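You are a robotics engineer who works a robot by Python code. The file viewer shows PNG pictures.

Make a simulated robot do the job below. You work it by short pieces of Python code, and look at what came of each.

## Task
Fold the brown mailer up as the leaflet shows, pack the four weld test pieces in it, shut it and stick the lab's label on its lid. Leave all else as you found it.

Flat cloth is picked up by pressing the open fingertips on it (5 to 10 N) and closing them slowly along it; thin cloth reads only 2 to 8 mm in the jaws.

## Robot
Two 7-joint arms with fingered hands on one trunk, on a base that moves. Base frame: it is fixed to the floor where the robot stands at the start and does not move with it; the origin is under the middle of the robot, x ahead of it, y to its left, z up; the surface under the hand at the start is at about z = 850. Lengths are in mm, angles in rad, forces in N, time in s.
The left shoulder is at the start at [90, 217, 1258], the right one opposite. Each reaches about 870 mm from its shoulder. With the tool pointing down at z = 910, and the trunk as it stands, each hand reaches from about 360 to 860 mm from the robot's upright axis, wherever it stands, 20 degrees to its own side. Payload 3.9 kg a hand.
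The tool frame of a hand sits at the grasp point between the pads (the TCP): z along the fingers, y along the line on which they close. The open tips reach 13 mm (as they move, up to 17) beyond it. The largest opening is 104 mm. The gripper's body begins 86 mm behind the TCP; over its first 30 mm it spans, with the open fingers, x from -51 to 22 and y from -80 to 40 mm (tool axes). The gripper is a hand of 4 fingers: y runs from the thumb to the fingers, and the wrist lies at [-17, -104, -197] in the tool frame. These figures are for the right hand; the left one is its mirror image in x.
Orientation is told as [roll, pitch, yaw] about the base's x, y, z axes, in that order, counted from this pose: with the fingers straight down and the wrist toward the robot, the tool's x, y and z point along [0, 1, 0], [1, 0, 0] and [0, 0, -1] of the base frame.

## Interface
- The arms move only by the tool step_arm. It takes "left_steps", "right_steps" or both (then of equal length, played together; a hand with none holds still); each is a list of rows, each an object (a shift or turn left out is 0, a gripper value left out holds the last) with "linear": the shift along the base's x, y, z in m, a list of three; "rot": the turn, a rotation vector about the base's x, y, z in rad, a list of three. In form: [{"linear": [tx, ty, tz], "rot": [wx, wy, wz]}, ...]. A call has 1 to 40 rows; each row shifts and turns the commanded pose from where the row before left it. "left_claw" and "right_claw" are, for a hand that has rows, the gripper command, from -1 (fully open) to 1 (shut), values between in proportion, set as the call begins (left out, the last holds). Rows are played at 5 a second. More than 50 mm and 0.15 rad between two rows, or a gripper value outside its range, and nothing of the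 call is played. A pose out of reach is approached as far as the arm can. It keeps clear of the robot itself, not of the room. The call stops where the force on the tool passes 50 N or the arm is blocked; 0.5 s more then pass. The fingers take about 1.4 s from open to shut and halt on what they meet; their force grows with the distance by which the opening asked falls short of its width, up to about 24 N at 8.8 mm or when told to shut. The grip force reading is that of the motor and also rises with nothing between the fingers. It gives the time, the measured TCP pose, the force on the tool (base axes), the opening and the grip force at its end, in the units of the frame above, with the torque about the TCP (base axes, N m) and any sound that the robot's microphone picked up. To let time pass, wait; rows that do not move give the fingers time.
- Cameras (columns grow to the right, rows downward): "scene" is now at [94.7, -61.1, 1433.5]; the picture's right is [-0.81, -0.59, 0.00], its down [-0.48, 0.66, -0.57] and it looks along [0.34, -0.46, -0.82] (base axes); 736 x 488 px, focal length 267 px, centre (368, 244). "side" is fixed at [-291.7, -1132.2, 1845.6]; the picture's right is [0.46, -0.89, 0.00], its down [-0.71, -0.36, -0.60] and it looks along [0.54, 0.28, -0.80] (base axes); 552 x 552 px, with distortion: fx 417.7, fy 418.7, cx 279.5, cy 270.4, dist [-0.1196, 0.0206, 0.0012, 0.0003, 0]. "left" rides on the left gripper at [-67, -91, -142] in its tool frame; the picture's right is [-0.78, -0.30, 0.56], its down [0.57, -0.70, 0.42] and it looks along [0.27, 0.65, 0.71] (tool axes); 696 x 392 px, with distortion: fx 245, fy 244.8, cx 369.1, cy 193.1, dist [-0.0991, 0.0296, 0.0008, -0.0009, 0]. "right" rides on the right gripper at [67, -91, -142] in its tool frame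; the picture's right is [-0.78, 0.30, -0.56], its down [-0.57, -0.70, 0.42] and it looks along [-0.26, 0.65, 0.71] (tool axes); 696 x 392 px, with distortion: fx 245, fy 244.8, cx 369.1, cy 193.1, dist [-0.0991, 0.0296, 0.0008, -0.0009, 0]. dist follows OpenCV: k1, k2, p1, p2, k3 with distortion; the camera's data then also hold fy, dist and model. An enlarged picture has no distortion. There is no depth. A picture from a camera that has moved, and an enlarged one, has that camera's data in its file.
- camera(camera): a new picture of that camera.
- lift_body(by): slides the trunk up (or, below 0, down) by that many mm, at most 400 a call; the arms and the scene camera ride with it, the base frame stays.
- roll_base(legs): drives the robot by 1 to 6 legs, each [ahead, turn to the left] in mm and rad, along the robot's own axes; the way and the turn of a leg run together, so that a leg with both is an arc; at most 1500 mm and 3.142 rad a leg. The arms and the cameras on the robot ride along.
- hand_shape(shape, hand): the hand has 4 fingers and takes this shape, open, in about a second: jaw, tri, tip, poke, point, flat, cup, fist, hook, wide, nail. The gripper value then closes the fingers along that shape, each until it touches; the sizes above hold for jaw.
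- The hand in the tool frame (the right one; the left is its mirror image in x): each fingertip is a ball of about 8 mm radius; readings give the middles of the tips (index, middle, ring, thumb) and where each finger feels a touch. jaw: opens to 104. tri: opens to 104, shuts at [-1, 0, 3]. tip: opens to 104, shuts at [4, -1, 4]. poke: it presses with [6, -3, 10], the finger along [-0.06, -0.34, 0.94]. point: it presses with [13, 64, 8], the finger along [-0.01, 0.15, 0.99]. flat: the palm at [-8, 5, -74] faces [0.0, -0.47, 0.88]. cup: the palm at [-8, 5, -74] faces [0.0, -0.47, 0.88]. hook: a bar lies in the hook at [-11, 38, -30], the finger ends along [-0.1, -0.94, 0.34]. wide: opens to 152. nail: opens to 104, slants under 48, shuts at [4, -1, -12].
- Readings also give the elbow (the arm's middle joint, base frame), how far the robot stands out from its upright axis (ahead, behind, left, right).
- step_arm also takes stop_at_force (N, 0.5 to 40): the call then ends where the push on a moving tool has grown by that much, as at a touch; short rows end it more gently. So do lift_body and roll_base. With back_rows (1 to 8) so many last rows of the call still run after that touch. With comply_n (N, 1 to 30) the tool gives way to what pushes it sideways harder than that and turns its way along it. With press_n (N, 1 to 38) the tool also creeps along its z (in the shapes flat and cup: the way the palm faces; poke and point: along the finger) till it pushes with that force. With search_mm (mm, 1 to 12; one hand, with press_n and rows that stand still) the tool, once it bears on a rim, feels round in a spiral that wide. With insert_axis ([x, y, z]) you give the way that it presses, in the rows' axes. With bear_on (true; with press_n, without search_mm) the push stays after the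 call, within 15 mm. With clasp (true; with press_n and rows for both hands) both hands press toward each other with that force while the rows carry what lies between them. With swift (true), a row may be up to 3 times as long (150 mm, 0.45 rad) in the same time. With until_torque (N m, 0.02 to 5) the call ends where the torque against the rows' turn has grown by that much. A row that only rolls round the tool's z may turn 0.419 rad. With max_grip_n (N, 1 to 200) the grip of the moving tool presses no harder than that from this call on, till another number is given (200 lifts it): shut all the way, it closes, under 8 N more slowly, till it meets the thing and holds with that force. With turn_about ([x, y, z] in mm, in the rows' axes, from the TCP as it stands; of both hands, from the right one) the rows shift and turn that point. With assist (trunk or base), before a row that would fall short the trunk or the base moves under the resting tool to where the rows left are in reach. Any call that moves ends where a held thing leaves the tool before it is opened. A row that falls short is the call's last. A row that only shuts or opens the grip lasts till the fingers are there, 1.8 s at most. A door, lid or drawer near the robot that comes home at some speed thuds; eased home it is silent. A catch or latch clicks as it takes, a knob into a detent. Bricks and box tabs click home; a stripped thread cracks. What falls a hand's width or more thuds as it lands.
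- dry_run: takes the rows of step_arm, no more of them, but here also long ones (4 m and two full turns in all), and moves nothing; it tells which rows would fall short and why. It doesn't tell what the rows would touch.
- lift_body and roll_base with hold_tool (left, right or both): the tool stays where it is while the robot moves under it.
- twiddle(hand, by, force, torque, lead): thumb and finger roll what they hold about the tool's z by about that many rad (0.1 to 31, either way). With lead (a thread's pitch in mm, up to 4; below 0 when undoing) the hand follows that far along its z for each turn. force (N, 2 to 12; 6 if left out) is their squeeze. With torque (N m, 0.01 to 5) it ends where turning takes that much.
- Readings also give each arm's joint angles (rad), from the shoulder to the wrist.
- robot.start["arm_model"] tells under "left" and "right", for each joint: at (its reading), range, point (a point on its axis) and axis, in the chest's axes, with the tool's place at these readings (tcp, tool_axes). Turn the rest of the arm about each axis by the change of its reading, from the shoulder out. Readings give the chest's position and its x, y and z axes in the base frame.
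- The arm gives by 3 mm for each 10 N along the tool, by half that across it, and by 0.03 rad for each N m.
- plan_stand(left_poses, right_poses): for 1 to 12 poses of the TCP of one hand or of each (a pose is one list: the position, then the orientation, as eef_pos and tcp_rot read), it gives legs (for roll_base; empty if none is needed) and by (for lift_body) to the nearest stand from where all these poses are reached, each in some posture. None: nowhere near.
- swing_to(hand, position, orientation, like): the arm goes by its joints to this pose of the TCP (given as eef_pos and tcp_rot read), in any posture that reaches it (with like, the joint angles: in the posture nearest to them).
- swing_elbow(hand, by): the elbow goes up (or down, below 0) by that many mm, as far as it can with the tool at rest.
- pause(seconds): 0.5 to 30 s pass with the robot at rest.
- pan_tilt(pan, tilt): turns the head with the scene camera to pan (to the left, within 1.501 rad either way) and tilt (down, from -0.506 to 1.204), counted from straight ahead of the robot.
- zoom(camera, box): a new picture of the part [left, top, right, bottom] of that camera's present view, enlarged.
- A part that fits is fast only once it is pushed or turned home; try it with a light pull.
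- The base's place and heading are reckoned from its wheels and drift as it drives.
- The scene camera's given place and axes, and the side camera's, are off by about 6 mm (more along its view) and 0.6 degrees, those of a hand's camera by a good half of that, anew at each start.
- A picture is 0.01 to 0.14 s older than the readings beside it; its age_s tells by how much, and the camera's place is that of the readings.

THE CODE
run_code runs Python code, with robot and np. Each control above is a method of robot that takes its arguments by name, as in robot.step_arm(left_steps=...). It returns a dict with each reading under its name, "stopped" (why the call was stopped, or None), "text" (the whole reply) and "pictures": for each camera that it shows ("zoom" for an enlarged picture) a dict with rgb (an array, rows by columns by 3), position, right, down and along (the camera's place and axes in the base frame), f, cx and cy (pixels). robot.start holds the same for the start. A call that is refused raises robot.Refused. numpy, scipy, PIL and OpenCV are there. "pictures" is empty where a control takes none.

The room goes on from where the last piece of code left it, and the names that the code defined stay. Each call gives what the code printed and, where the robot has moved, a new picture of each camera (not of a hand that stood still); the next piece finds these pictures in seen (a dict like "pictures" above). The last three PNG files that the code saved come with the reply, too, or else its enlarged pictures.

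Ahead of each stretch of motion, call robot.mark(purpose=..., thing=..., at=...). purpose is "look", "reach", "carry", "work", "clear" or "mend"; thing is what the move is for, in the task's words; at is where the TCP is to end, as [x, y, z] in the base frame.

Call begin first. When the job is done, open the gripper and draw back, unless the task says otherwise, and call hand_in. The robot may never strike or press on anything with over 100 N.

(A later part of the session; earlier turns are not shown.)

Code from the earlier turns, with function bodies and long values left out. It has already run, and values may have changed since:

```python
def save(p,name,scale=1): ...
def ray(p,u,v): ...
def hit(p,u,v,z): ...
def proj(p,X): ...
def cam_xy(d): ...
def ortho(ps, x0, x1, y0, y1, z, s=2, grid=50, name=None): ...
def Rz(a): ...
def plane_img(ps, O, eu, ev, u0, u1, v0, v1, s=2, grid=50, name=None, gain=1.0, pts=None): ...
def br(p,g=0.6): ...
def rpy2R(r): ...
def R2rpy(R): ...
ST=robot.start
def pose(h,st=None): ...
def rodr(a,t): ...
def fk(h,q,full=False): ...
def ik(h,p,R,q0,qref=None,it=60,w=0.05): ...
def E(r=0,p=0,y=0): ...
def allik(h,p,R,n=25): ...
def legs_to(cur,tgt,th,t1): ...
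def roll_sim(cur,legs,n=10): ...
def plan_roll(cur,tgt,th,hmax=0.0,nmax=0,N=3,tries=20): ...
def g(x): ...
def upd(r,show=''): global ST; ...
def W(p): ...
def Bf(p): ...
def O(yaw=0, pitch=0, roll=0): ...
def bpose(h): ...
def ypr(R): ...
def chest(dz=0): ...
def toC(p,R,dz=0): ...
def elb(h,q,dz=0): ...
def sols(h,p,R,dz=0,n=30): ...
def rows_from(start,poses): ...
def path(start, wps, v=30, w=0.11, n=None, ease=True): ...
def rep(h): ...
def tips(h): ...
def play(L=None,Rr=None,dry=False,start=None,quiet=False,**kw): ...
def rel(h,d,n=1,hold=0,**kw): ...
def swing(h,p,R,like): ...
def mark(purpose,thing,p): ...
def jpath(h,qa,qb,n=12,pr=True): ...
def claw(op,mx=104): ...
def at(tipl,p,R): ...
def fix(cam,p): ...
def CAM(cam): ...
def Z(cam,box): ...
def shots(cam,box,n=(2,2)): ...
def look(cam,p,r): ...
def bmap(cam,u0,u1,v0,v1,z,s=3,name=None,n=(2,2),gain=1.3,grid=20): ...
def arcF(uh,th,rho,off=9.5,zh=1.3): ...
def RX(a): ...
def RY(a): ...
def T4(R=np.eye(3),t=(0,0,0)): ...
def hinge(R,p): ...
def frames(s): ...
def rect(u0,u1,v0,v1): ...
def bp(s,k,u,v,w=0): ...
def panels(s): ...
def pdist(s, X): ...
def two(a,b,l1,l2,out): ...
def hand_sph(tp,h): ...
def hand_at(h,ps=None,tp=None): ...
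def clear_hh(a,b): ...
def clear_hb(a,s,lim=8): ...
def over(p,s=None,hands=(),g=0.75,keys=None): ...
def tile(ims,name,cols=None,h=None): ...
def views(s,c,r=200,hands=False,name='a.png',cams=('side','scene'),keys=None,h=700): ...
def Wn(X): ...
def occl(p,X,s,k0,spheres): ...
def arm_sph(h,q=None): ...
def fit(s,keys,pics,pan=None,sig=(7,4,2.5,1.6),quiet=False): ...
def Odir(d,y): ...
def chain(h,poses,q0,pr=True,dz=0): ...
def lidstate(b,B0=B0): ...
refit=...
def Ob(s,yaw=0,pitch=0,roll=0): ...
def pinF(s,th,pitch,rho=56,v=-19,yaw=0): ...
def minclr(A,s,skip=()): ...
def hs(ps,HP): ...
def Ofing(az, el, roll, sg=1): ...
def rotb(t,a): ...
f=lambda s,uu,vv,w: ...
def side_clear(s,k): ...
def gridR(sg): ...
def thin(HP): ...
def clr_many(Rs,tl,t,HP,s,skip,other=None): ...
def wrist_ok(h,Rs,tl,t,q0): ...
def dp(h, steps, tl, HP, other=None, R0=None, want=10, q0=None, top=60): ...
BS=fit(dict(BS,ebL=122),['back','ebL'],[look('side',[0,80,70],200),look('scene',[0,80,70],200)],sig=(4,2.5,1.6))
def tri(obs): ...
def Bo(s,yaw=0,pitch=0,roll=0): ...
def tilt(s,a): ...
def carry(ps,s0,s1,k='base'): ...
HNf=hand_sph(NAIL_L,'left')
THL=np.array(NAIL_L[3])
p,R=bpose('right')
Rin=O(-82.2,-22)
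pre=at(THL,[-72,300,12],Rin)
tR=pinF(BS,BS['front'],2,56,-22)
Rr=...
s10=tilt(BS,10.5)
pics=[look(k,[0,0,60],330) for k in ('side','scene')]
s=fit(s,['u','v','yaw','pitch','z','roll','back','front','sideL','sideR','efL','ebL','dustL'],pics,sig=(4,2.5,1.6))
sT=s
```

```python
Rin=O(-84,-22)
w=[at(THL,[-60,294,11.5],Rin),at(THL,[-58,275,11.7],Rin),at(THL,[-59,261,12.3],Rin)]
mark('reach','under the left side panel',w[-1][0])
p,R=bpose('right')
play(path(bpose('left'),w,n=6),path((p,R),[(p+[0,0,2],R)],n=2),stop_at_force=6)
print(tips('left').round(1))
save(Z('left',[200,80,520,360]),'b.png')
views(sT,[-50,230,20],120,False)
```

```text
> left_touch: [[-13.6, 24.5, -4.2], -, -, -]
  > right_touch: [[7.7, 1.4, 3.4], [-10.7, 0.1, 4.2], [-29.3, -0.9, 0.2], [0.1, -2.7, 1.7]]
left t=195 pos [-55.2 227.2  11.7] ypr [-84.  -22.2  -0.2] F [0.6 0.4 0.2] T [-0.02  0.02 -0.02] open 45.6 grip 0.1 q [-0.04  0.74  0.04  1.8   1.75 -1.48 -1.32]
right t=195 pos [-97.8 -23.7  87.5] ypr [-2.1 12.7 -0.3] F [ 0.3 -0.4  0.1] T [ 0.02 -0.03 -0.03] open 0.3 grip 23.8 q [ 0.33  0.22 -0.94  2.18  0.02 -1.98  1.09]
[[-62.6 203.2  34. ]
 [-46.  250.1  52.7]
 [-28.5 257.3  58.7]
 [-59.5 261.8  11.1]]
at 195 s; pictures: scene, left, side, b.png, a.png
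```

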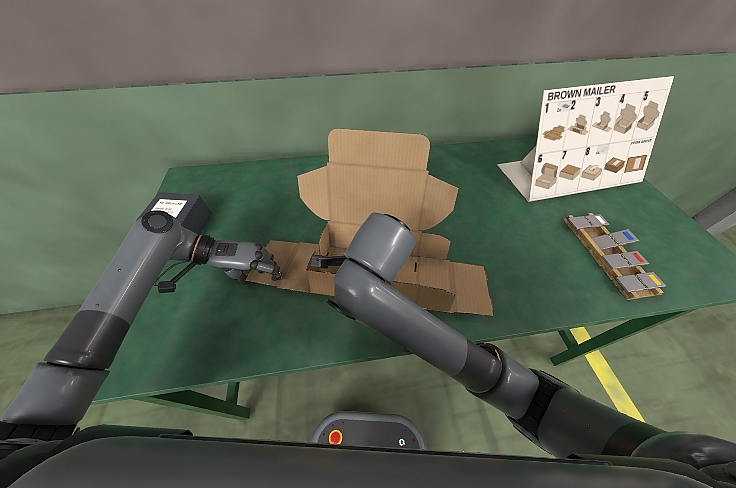

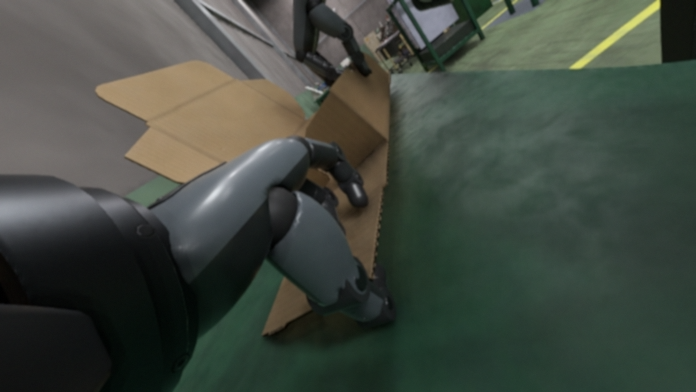

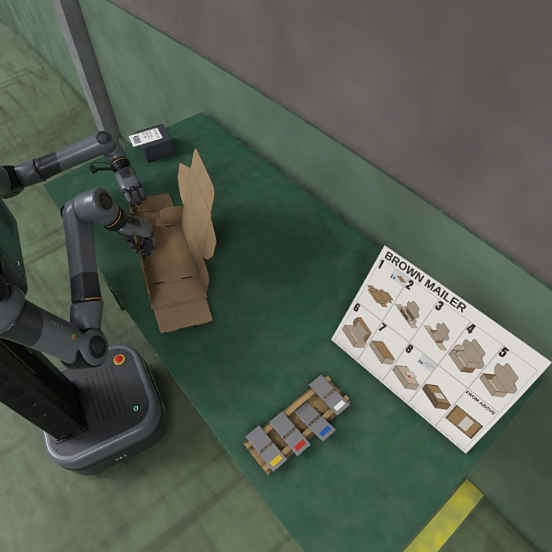

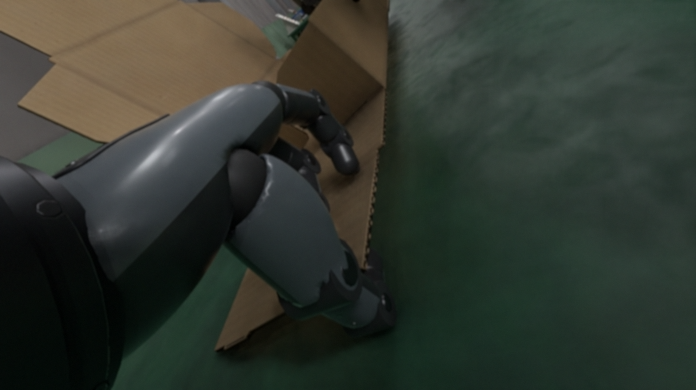

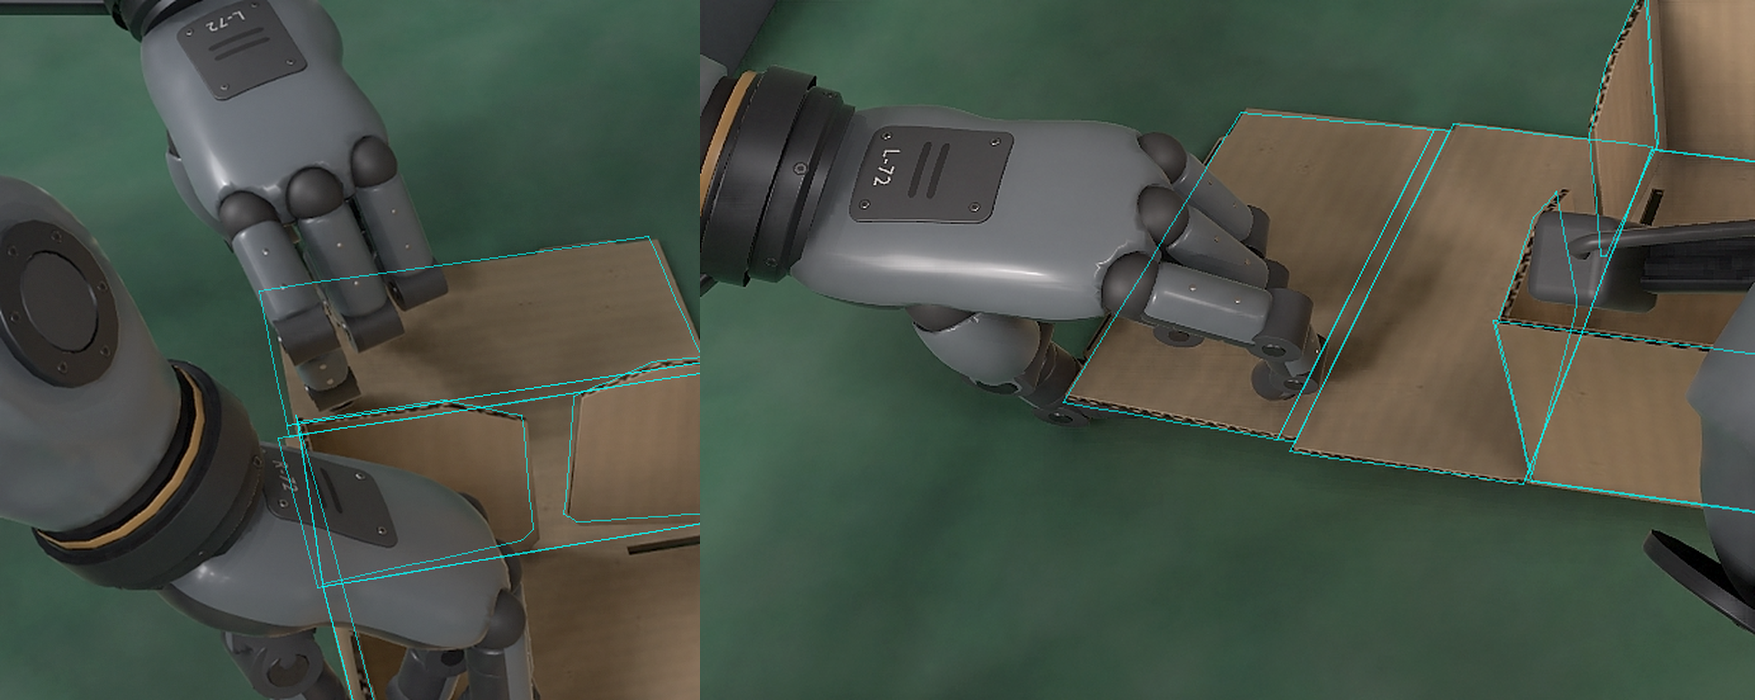

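```python
sF=dict(BS,u=-33,v=-8,yaw=-3,front=88,efL=86,ebL=90.6,dustL=11,z=0,pitch=0,roll=0)
sT2=dict(sT,z=sT['z']+1)
pR=carry(bpose('right'),sT2,sF,'front'); print(pR[0].round(1),ypr(pR[1]))
JAWS=hand_sph(ST['right_fingertips'],'right')
dn=(np.array([pR[0][0],pR[0][1],61.]),O(1.2,2,0))
wS=[];sqS=[]
for th,inn,vv,yw in ((8,6,267,-81),(20,12,266,-83),(40,18,264,-85),(60,20,263,-88),(75,20,262,-90),(88,22,262,-90)):
    s=dict(sF,sideL=th,inL=inn); ps=at(THL,bp(s,'inL',-38,vv,-9.3),Ob(s,yw,-21)); wS.append(ps); sqS.append(s)
    print(th,(ps[0]+ps[1]@THL).round(),clear_hb(hs(ps,HNf),s,8),clear_hh(hs(ps,HNf),hs(dn,JAWS)))
print(side_clear(sF,'L'))
_=chain('left',wS,ST['left_joint angles'])
```

```text
[-108.9  -26.6   58.4] [1.2 0.8 0. ]
8 [-57. 260.  19.] ['inL-th 0', 'inL-thtip -0'] (np.float64(186.5), 'idx', 'idx')
20 [-58. 250.  55.] ['inL-th 3', 'inL-thtip -0'] (np.float64(172.5), 'idx', 'idx')
40 [-59. 218. 101.] ['inL-th 6', 'inL-thtip 0'] (np.float64(139.5), 'idx', 'idx')
60 [-61. 175. 130.] ['inL-th 8', 'inL-thtip -0'] (np.float64(99.6), 'idx', 'palm')
75 [-63. 140. 141.] ['inL-ring 6', 'inL-thtip 0'] (np.float64(67.9), 'idx', 'palm')
88 [-65. 106. 142.] ['inL-ring 7', 'inL-thtip 0'] (np.float64(37.4), 'idx', 'palm')
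[(50, np.float64(45.0), np.float64(-0.3)), (60, np.float64(25.9), np.float64(6.1)), (70, np.float64(11.6), np.float64(10.9)), (80, np.float64(11.0), np.float64(10.7)), (90, np.float64(12.7), np.float64(12.7))]
   [-0.04  0.75  0.05  1.83  1.74 -1.47 -1.29] err 0 0.00 margin 0.53 elbow [-406.  385.  175.] wrist [-54. 395. 165.]
   [-0.03  0.78  0.07  1.91  1.78 -1.5  -1.22] err 0 0.00 margin 0.50 elbow [-402.  392.  182.] wrist [-50. 385. 201.]
   [ 0.01  0.8   0.07  2.03  1.81 -1.5  -1.08] err 0 0.00 margin 0.48 elbow [-391.  396.  187.] wrist [-47. 352. 247.]
   [ 0.08  0.8   0.01  2.11  1.81 -1.48 -0.97] err 0 0.00 margin 0.40 elbow [-373.  395.  189.] wrist [-42. 309. 276.]
   [ 0.14  0.79 -0.07  2.16  1.78 -1.45 -0.91] err 0 0.00 margin 0.36 elbow [-357.  390.  189.] wrist [-39. 273. 286.]
   [ 0.18  0.78 -0.15  2.19  1.73 -1.39 -0.85] err 0 0.00 margin 0.32 elbow [-346.  385.  187.] wrist [-41. 238. 288.]
at 195 s; pictures: none, as the robot has not moved
```

```python
mark('carry','mailer back onto the table',dn[0])
play(path(bpose('left'),[wS[0]],n=5),path(bpose('right'),[dn],n=5))
r=upd(robot.step_arm(right_steps=[{'linear':[0,0,0]}]*3,press_n=7,bear_on=True)); rep('right')
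mark('work','left side wall up',wS[-1][0])
play(path(bpose('left'),wS[1:],v=20))
rep('right')
BS=dict(sqS[-1]); refit(['u','v','yaw','sideL','inL','front','back'],c=[-30,40,70],r=240,hands=True)
```

```text
> left_touch: [-, -, -, [0.0, -27.3, -19.5]]
  > right_touch: [[8.5, 2.3, 4.1], [-10.9, 1.1, 2.6], [-29.5, -3.1, -0.6], [0.0, -2.2, 2.1]]
left t=197 pos [-52.6 225.7  18.9] ypr [-83.6 -20.8   0.3] F [-0.6  1.4 -1. ] T [-0.07 -0.01  0.  ] open 45.7 grip 0.0 q [-0.04  0.75  0.05  1.84  1.73 -1.46 -1.29]
right t=197 pos [-108.5  -26.8   61.6] ypr [1.  1.9 0.1] F [-0.4 -0.4  0.7] T [ 0.04 -0.03 -0.09] open 0.3 grip 23.7 q [ 0.24  0.37 -1.1   2.24 -0.19 -1.77  1.14]
  > left_touch: [-, -, -, [-0.8, -27.8, -20.3]]
  > right_touch: [[7.3, 2.1, 3.9], [-10.6, 0.4, 3.8], [-28.9, -4.1, 0.0], [0.0, -2.6, 2.4]]
right t=198 pos [-108.   -26.3   57.6] ypr [1.  1.7 0.2] F [-0.4 -2.3  7.8] T [ 0.05 -0.04 -0.08] open 0.3 grip 24.0 q [ 0.24  0.37 -1.1   2.24 -0.2  -1.76  1.14]
  > left_touch: [-, -, -, [4.7, -24.9, -5.2]]
  > right_touch: [[7.7, 1.8, 3.7], [-10.7, 0.1, 3.4], [-29.0, -3.5, -0.4], [0.1, -2.0, 2.1]]
left t=201 pos [-66.   73.2 141.9] ypr [-93.1 -20.7  -0.2] F [ 0.6  0.8 -0.5] T [ 0.01 -0.   -0.01] open 45.1 grip 0.1 q [ 0.18  0.74 -0.13  2.19  1.7  -1.43 -0.84]
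right t=201 pos [-107.8  -26.2   57.6] ypr [1.  1.8 0.1] F [-0.1 -0.7  7.2] T [-0.01 -0.03 -0.12] open 0.3 grip 24.2 q [ 0.24  0.37 -1.1   2.24 -0.2  -1.76  1.14]
{'u': -34.8, 'v': -12.4, 'yaw': -6.2, 'sideL': 94.9, 'inL': 3.8, 'front': 89.7, 'back': 81.4} n 1484 med 0.9
at 201 s; pictures: scene, right, left, side, a.png
```

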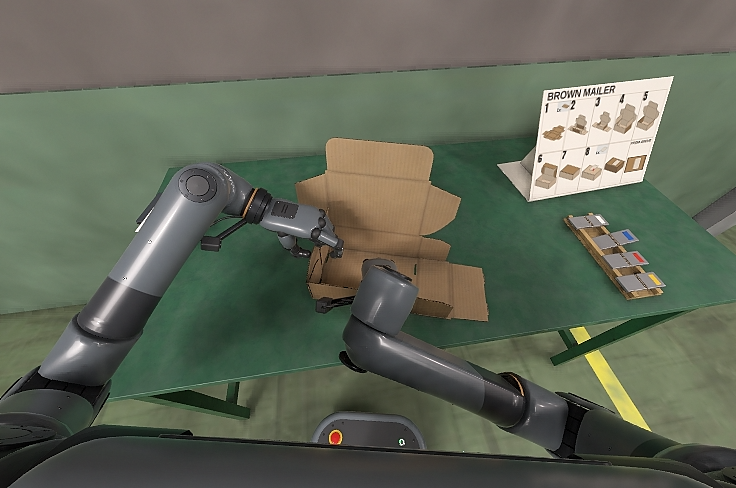

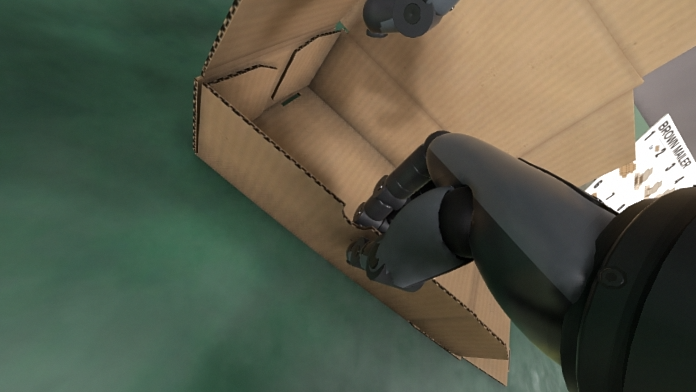

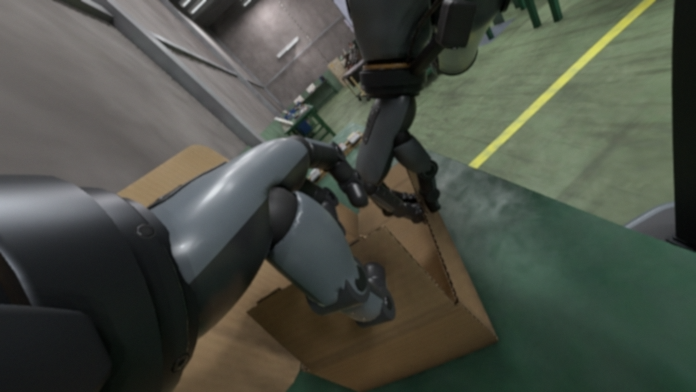

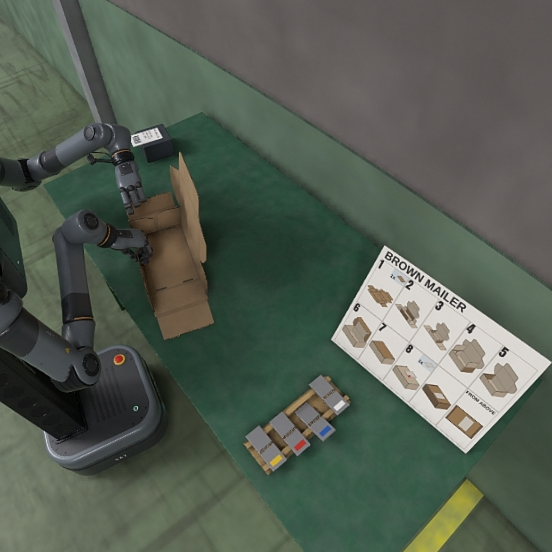

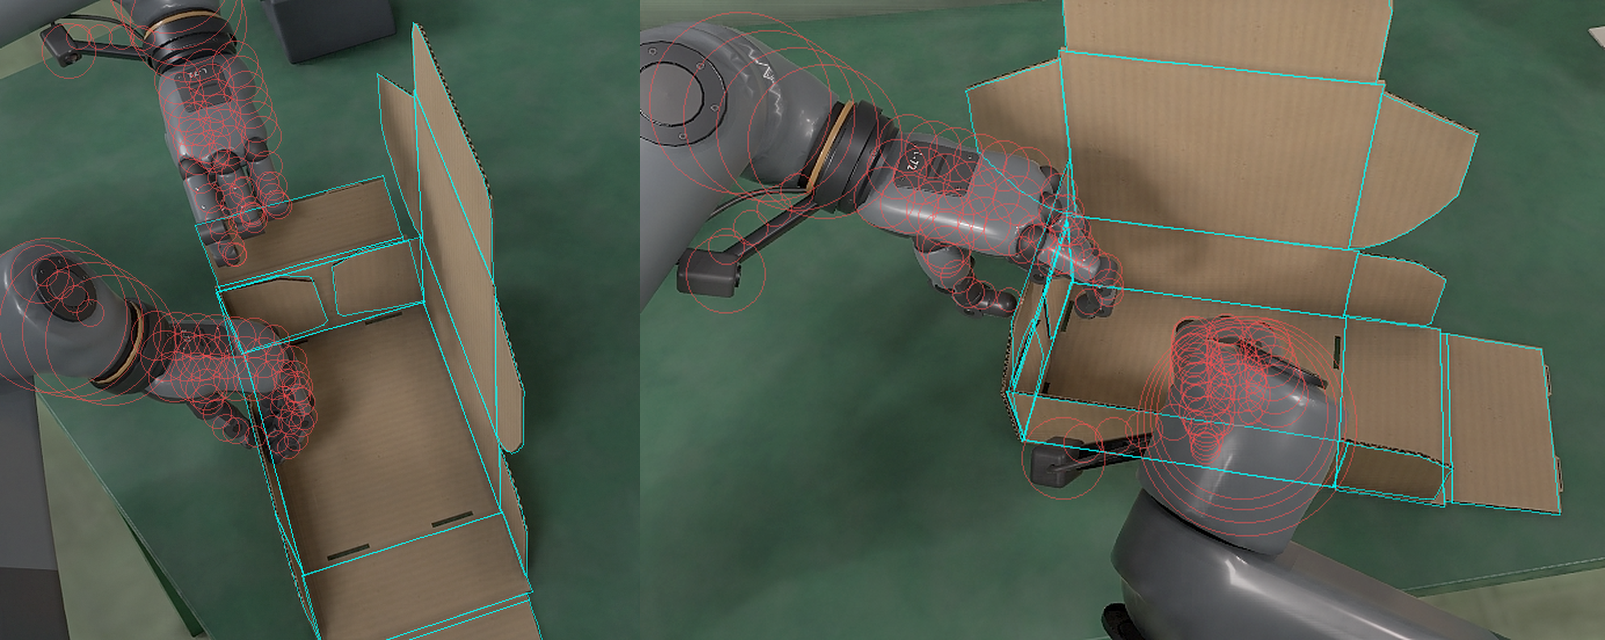

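```python
s=dict(BS,sideL=90,inL=12,ebL=91,efL=90)
pics=[look(k,[-25,95,80],130) for k in ('side','scene','right','left')]
s=fit(s,['sideL','inL','efL','ebL','u','v'],pics[:2],sig=(4,2.5,1.6))
tile([over(p,s) for p in pics],'a.png',2,h=560)
tile([br(p,0.75) for p in pics],'b.png',2,h=560)
print(tips('left').round(1))
```

```text
{'sideL': 94.4, 'inL': 5.3, 'efL': 91.7, 'ebL': 91.2, 'u': -34.5, 'v': -11.8} n 781 med 0.7
[[-77.1  50.1 163.6]
 [-53.4  93.3 183.5]
 [-35.   97.5 189.6]
 [-63.9 107.  142.7]]
at 201 s; pictures: a.png, b.png
```

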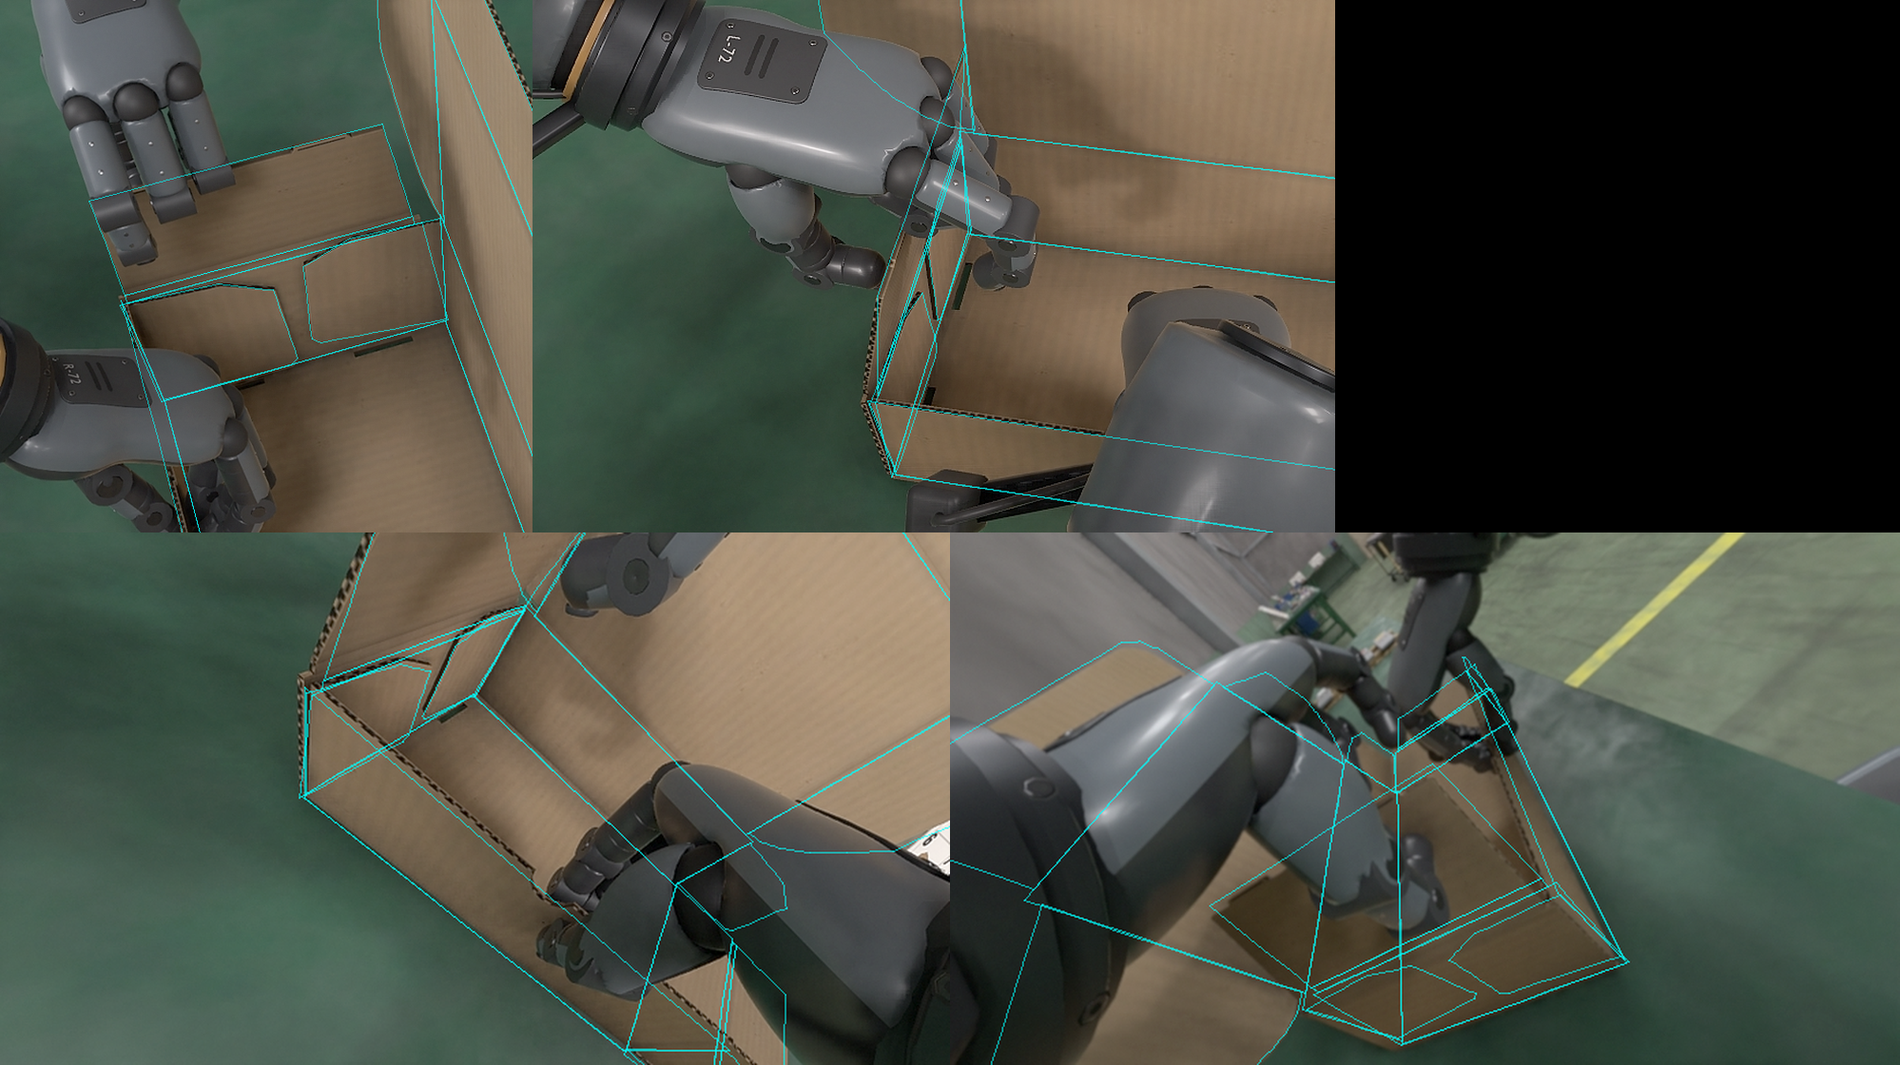

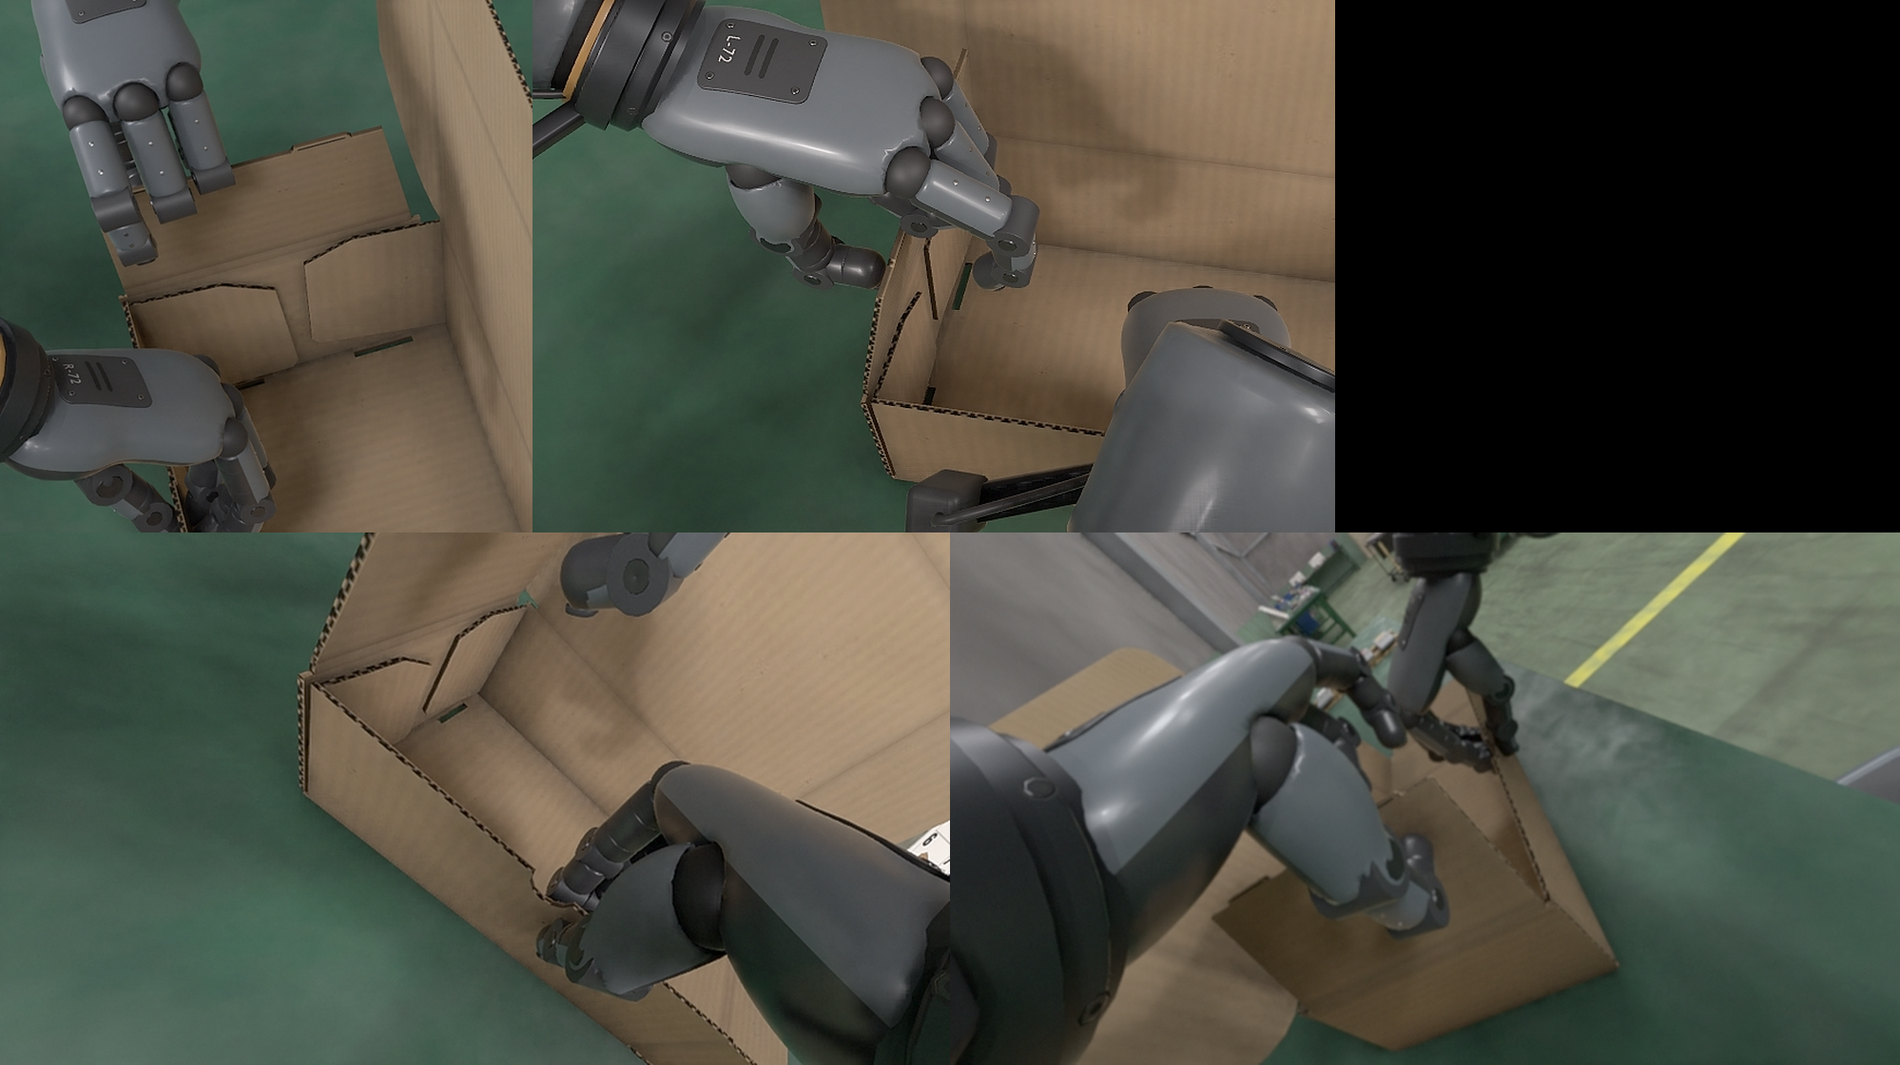

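```python
BS=dict(BS,u=-34.5,v=-11.8,yaw=-6.2,sideL=91,inL=12,front=89,efL=92,ebL=93)
def jaw_t(op,h):
    t=np.clip(op/104,0,1); a=np.array([[7,8,4],[-11,8,4],[-30,8,0],[0,-9,3.]]); b=np.array([[12,59,3],[-11,60,4],[-35,60,0],[0,-60,1.]])
    return (a+(b-a)*t)*([-1,1,1] if h=='left' else 1)
def B3(s,u,v,z): return bp(s,'base',u,v,z-1.3)
def loc(s,X): F=frames(s)['base']; return (np.asarray(X)-F[:3,3])@F[:3,:3]+[0,0,1.3]
def roll_pose(s,k,th,phi,vv,op,pit,uo=0):
    h='left' if k=='L' else 'right'; sg=1 if k=='L' else -1
    ss=dict(s,**{'side'+k:th,'in'+k:phi}); t=jaw_t(op,h)
    return at(t[1],bp(ss,'in'+k,uo,sg*vv,-9.3),Ob(s,-90*sg,pit)),ss,hand_sph(t,h)
RH=hand_at('right')
for th,phi,vv,op,pit in ((55,3,283,64,-20),(75,10,275,64,-20),(90,15,272,64,-20),(90,45,268,64,-20),(90,70,266,64,-20),(90,90,266,64,-18),(90,110,266,64,-12),(90,135,266,48,-6),(90,160,264,30,-2),(90,180,260,8,0)):
    ps,ss,HH=roll_pose(BS,'L',th,phi,vv,op,pit); t=jaw_t(op,'left')
    print(th,phi,'tcp',loc(BS,ps[0]).round(),'f',loc(BS,ps[0]+ps[1]@t[1]).round(),'th',loc(BS,ps[0]+ps[1]@t[3]).round(),clear_hb(hs(ps,HH),ss,4),clear_hh(hs(ps,HH),RH))
    q=chain('left',[ps],ST['left_joint angles'])
```

```text
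55 3 tcp [-11. 257. 122.] f [  0. 218. 132.] th [-11. 294. 106.] ['inL-idx -1', 'inL-idxtip 1', 'inL-mid -2', 'inL-midtip -0', 'inL-ring 2', 'inL-ringtip 0'] (np.float64(204.2), 'idx', 'idx')
   [ 0.25  0.84  0.07  1.7   1.89 -1.75 -1.23] err 0 0.00 margin 0.25 elbow [-330.  399.  211.] wrist [ 17. 408. 271.]
75 10 tcp [-11. 196. 142.] f [ -0. 157. 152.] th [-11. 234. 127.] ['inL-idx -1', 'inL-idxtip 1', 'inL-mid -3', 'inL-midtip 0', 'inL-ring -0', 'inL-ringtip 1'] (np.float64(147.4), 'idx', 'idx')
   [ 0.26  0.81  0.01  1.87  1.87 -1.66 -1.09] err 0 0.00 margin 0.35 elbow [-328.  393.  204.] wrist [ 10. 347. 291.]
90 15 tcp [-11. 151. 143.] f [ -0. 112. 153.] th [-11. 188. 128.] ['inL-idx 2', 'inL-idxtip 1', 'inL-mid 0', 'inL-midtip 0', 'inL-ring 3', 'inL-ringtip 2'] (np.float64(102.9), 'idxtip', 'idx')
   [ 0.27  0.78 -0.06  1.95  1.83 -1.58 -1.01] err 0 0.00 margin 0.42 elbow [-324.  385.  198.] wrist [  5. 302. 292.]
90 45 tcp [-11. 120. 127.] f [ -0.  81. 137.] th [-11. 157. 111.] ['inL-idxtip 1', 'inL-midtip 0', 'inL-ringtip 4'] (np.float64(70.6), 'idx', 'idx')
   [ 0.27  0.75 -0.13  1.98  1.77 -1.52 -0.99] err 0 0.00 margin 0.49 elbow [-323.  376.  190.] wrist [  2. 271. 276.]
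90 70 tcp [-11. 103. 105.] f [ -0.  64. 115.] th [-11. 140.  90.] ['inL-idxtip 1', 'inL-midtip -0', 'inL-ringtip 4'] (np.float64(51.2), 'idx', 'idx')
   [ 0.26  0.72 -0.19  1.98  1.72 -1.48 -1.01] err 0 0.00 margin 0.53 elbow [-325.  370.  182.] wrist [  0. 254. 254.]
90 90 tcp [-11.  96.  86.] f [-0. 56. 94.] th [-11. 133.  72.] ['sideL-thtip 4', 'inL-idxtip 0', 'inL-midtip -0', 'inL-ringtip 4'] (np.float64(44.8), 'idx', 'idx')
   [ 0.26  0.71 -0.25  1.97  1.66 -1.45 -1.02] err 0 0.00 margin 0.54 elbow [-325.  367.  180.] wrist [ -1. 242. 240.]
90 110 tcp [-11.  96.  68.] f [ 0. 56. 72.] th [-11. 135.  58.] ['inL-idxtip 0', 'inL-midtip 0', 'inL-ringtip 3'] (np.float64(45.0), 'idx', 'idx')
   [ 0.28  0.73 -0.32  1.99  1.57 -1.43 -0.98] err 0 0.00 margin 0.53 elbow [-320.  369.  185.] wrist [ -3. 225. 239.]
90 135 tcp [-11.  98.  48.] f [-0. 66. 47.] th [-11. 130.  42.] ['sideL-thtip 1', 'inL-idxtip -0', 'inL-midtip 0', 'inL-ringtip 3'] (np.float64(48.9), 'idx', 'idx')
   [ 0.3   0.75 -0.4   1.99  1.46 -1.42 -0.95] err 0 0.00 margin 0.52 elbow [-315.  370.  187.] wrist [ -5. 209. 232.]
90 160 tcp [-11. 109.  34.] f [-0. 86. 31.] th [-11. 133.  30.] ['sideL-thtip 3', 'inL-idxtip -0', 'inL-midtip -0', 'inL-ringtip 1'] (np.float64(64.5), 'idx', 'idx')
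   [ 0.31  0.76 -0.44  1.98  1.41 -1.43 -0.94] err 0 0.00 margin 0.53 elbow [-315.  372.  190.] wrist [ -5. 207. 227.]
90 180 tcp [-11. 117.  31.] f [ -0. 105.  27.] th [-11. 130.  28.] ['ebL-midtip 2', 'ebL-ringtip 0', 'efL-idxtip 1', 'efL-midtip 2', 'sideL-thtip 0', 'inL-idxtip -0', 'inL-midtip -0', 'inL-ringtip -0'] (np.float64(75.9), 'idx', 'idx')
   [ 0.31  0.77 -0.45  1.98  1.39 -1.44 -0.94] err 0 0.00 margin 0.53 elbow [-314.  374.  192.] wrist [ -5. 208. 227.]
at 201 s; pictures: none, as the robot has not moved
```

```python
w=[]
for th,inn,vv,yw in ((75,10,263,-90),(60,4,264,-90),(48,0,266,-90)):
    s=dict(BS,sideL=th,inL=inn); w.append(at(THL,bp(s,'inL',-38,vv,-9.3),Ob(s,yw,-21)))
w+= [(B3(BS,-28,222,134),Ob(BS,-90,-21)),(B3(BS,-13,272,150),Ob(BS,-90,-20))]
P=path(bpose('left'),w,v=20)
print(len(P),[minclr(hs(p,HNf),dict(BS,sideL=57,inL=2)) for p in P[-6:]])
mark('reach','behind the left inner wall',w[-1][0])
play(P)
r=upd(robot.hand_shape(shape='jaw',hand='left')); rep('left')
s=dict(BS,sideL=57,inL=3)
pics=[look(k,[-25,110,70],200) for k in ('side','scene')]
BS=fit(s,['sideL','inL','u','v','yaw'],pics,sig=(10,7,4,2.5,1.6))
tile([over(p,BS,[hand_at('left')]) for p in pics],'a.png',2,h=640)
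```

```text
13 [(-3.7, 'inL-mid'), (9.2, 'inL-idxtip'), (12.3, 'inL-idxtip'), (22.2, 'inL-idxtip'), (33.3, 'inL-idxtip'), (42.0, 'inL-idx')]
  > right_touch: [[7.5, 1.6, 3.9], [-10.7, -0.7, 3.5], [-29.7, -1.5, 0.6], [0.5, -2.4, 2.4]]
left t=204 pos [-20.1 259.8 149.7] ypr [-96.2 -20.2   0.1] F [-0.5  1.   0.5] T [0.01 0.03 0.02] open 46.1 grip 0.1 q [ 0.26  0.92  0.09  1.7   1.98 -1.76 -1.21]
  > right_touch: [[7.5, 2.1, 3.7], [-10.5, -0.3, 4.1], [-28.7, -3.0, -0.6], [0.1, -1.9, 1.5]]
left t=205 pos [-20.1 259.4 149.6] ypr [-96.4 -20.2   0.1] F [-0.5  0.2  1. ] T [ 0.06 -0.04  0.01] open 98.8 grip 0.1 q [ 0.26  0.92  0.09  1.71  1.98 -1.76 -1.21]
{'sideL': 52.2, 'inL': 4.2, 'u': -34.7, 'v': -11.7, 'yaw': -6.2} n 1059 med 0.7
at 205 s; pictures: scene, left, side, a.png
```

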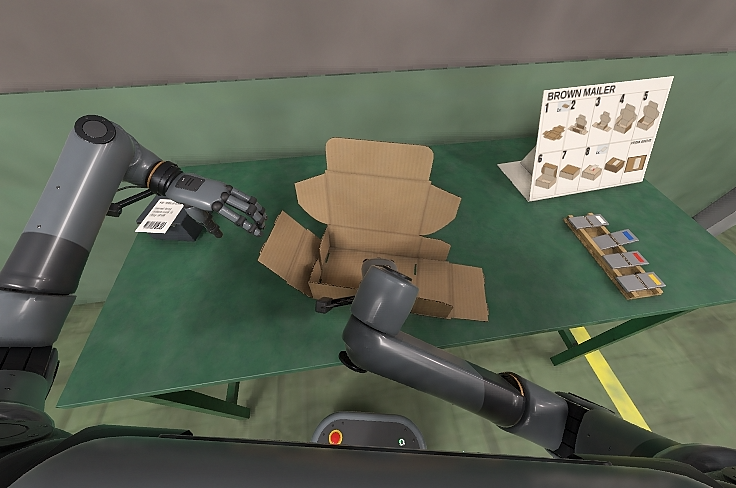

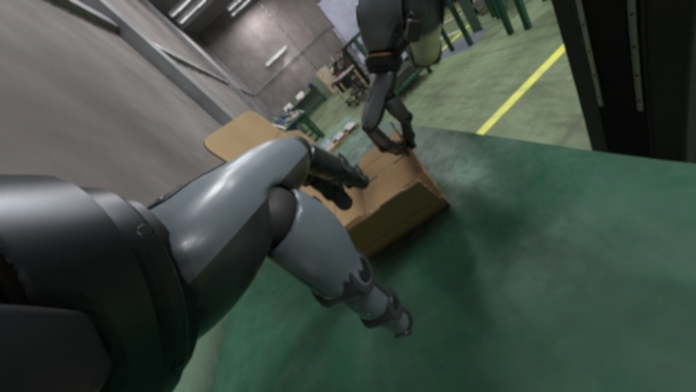

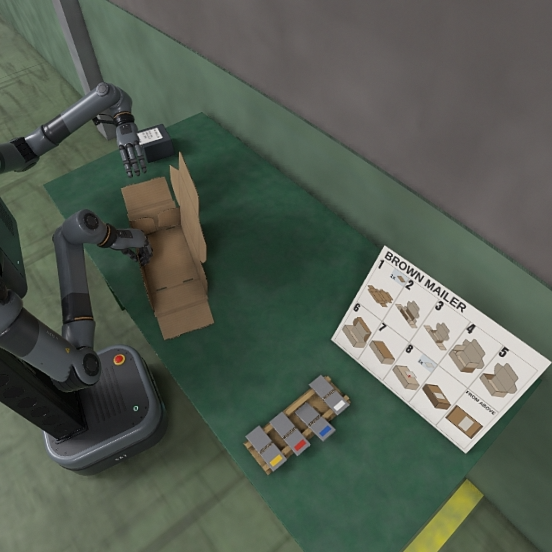

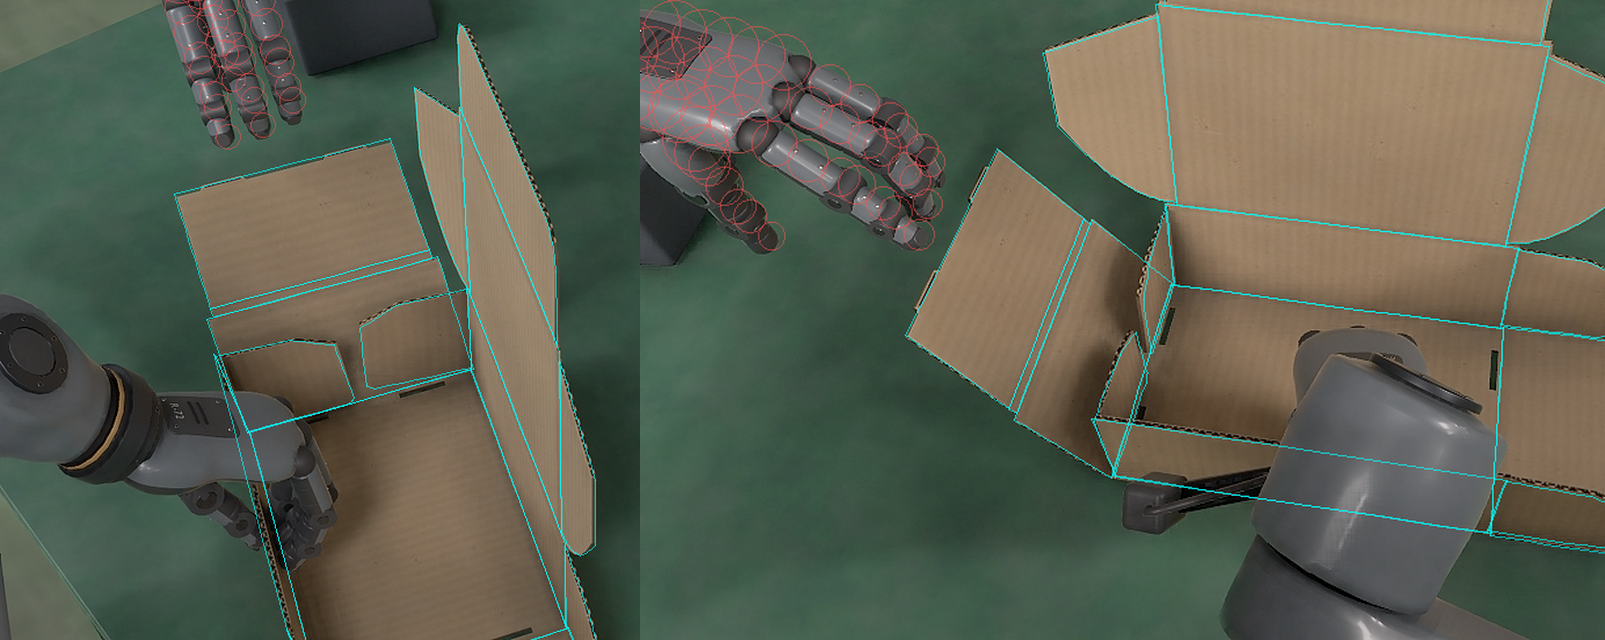

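```python
Rj=Ob(BS,-90,-20)
w=[(B3(BS,-11,277,138),Rj),(B3(BS,-11,272,115),Rj)]
for th,phi,vv,op,pit in ((62,7,274,64,-20),(76,10,272,64,-20),(90,15,271,64,-20),(90,45,268,64,-20),(90,70,266,64,-20),(90,90,266,64,-18),(90,108,266,64,-12)):
    w.append(roll_pose(BS,'L',th,phi,vv,op,pit)[0])
P=path(bpose('left'),w,v=16); print(len(P))
mark('work','roll the left inner wall over',w[-1][0])
play(P,left_claw=claw(63),max_grip_n=200)
rep('right'); print(loc(BS,tips('left')).round(1))
s=dict(BS,sideL=90,inL=108)
pics=[look(k,[-25,85,60],140) for k in ('side','scene','right')]
BS=fit(s,['sideL','inL','u','v','yaw'],pics[:2],sig=(5,2.5,1.6))
tile([over(p,BS) for p in pics],'a.png',3,h=560)
```

```text
19
  > left_touch: [-, [10.1, 40.5, 13.2], -, -]
  > right_touch: [[7.7, 1.3, 4.2], [-11.2, -0.1, 3.3], [-28.8, -3.1, 0.2], [-0.6, -2.1, 1.5]]
left t=209 pos [-33.2  85.5  73.5] ypr [-96.1 -12.1   0.2] F [1.1 0.1 3.1] T [-0.13 -0.03  0.03] open 65.6 grip 0.1 q [ 0.28  0.74 -0.31  2.    1.57 -1.44 -0.97]
right t=209 pos [-107.8  -26.2   57.5] ypr [1.  1.8 0.1] F [ 1.4 -0.8  6.4] T [-0.06 -0.08 -0.08] open 0.3 grip 24.1 q [ 0.24  0.37 -1.1   2.24 -0.2  -1.76  1.14]
[[-19.4  57.2  77.7]
 [  2.5  56.5  78.2]
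 [ 24.1  57.6  81.7]
 [ -8.8 135.5  61.6]]
{'sideL': 89.3, 'inL': 106.6, 'u': -35.0, 'v': -12.5, 'yaw': -6.2} n 611 med 0.7
at 209 s; pictures: scene, left, side, a.png
```

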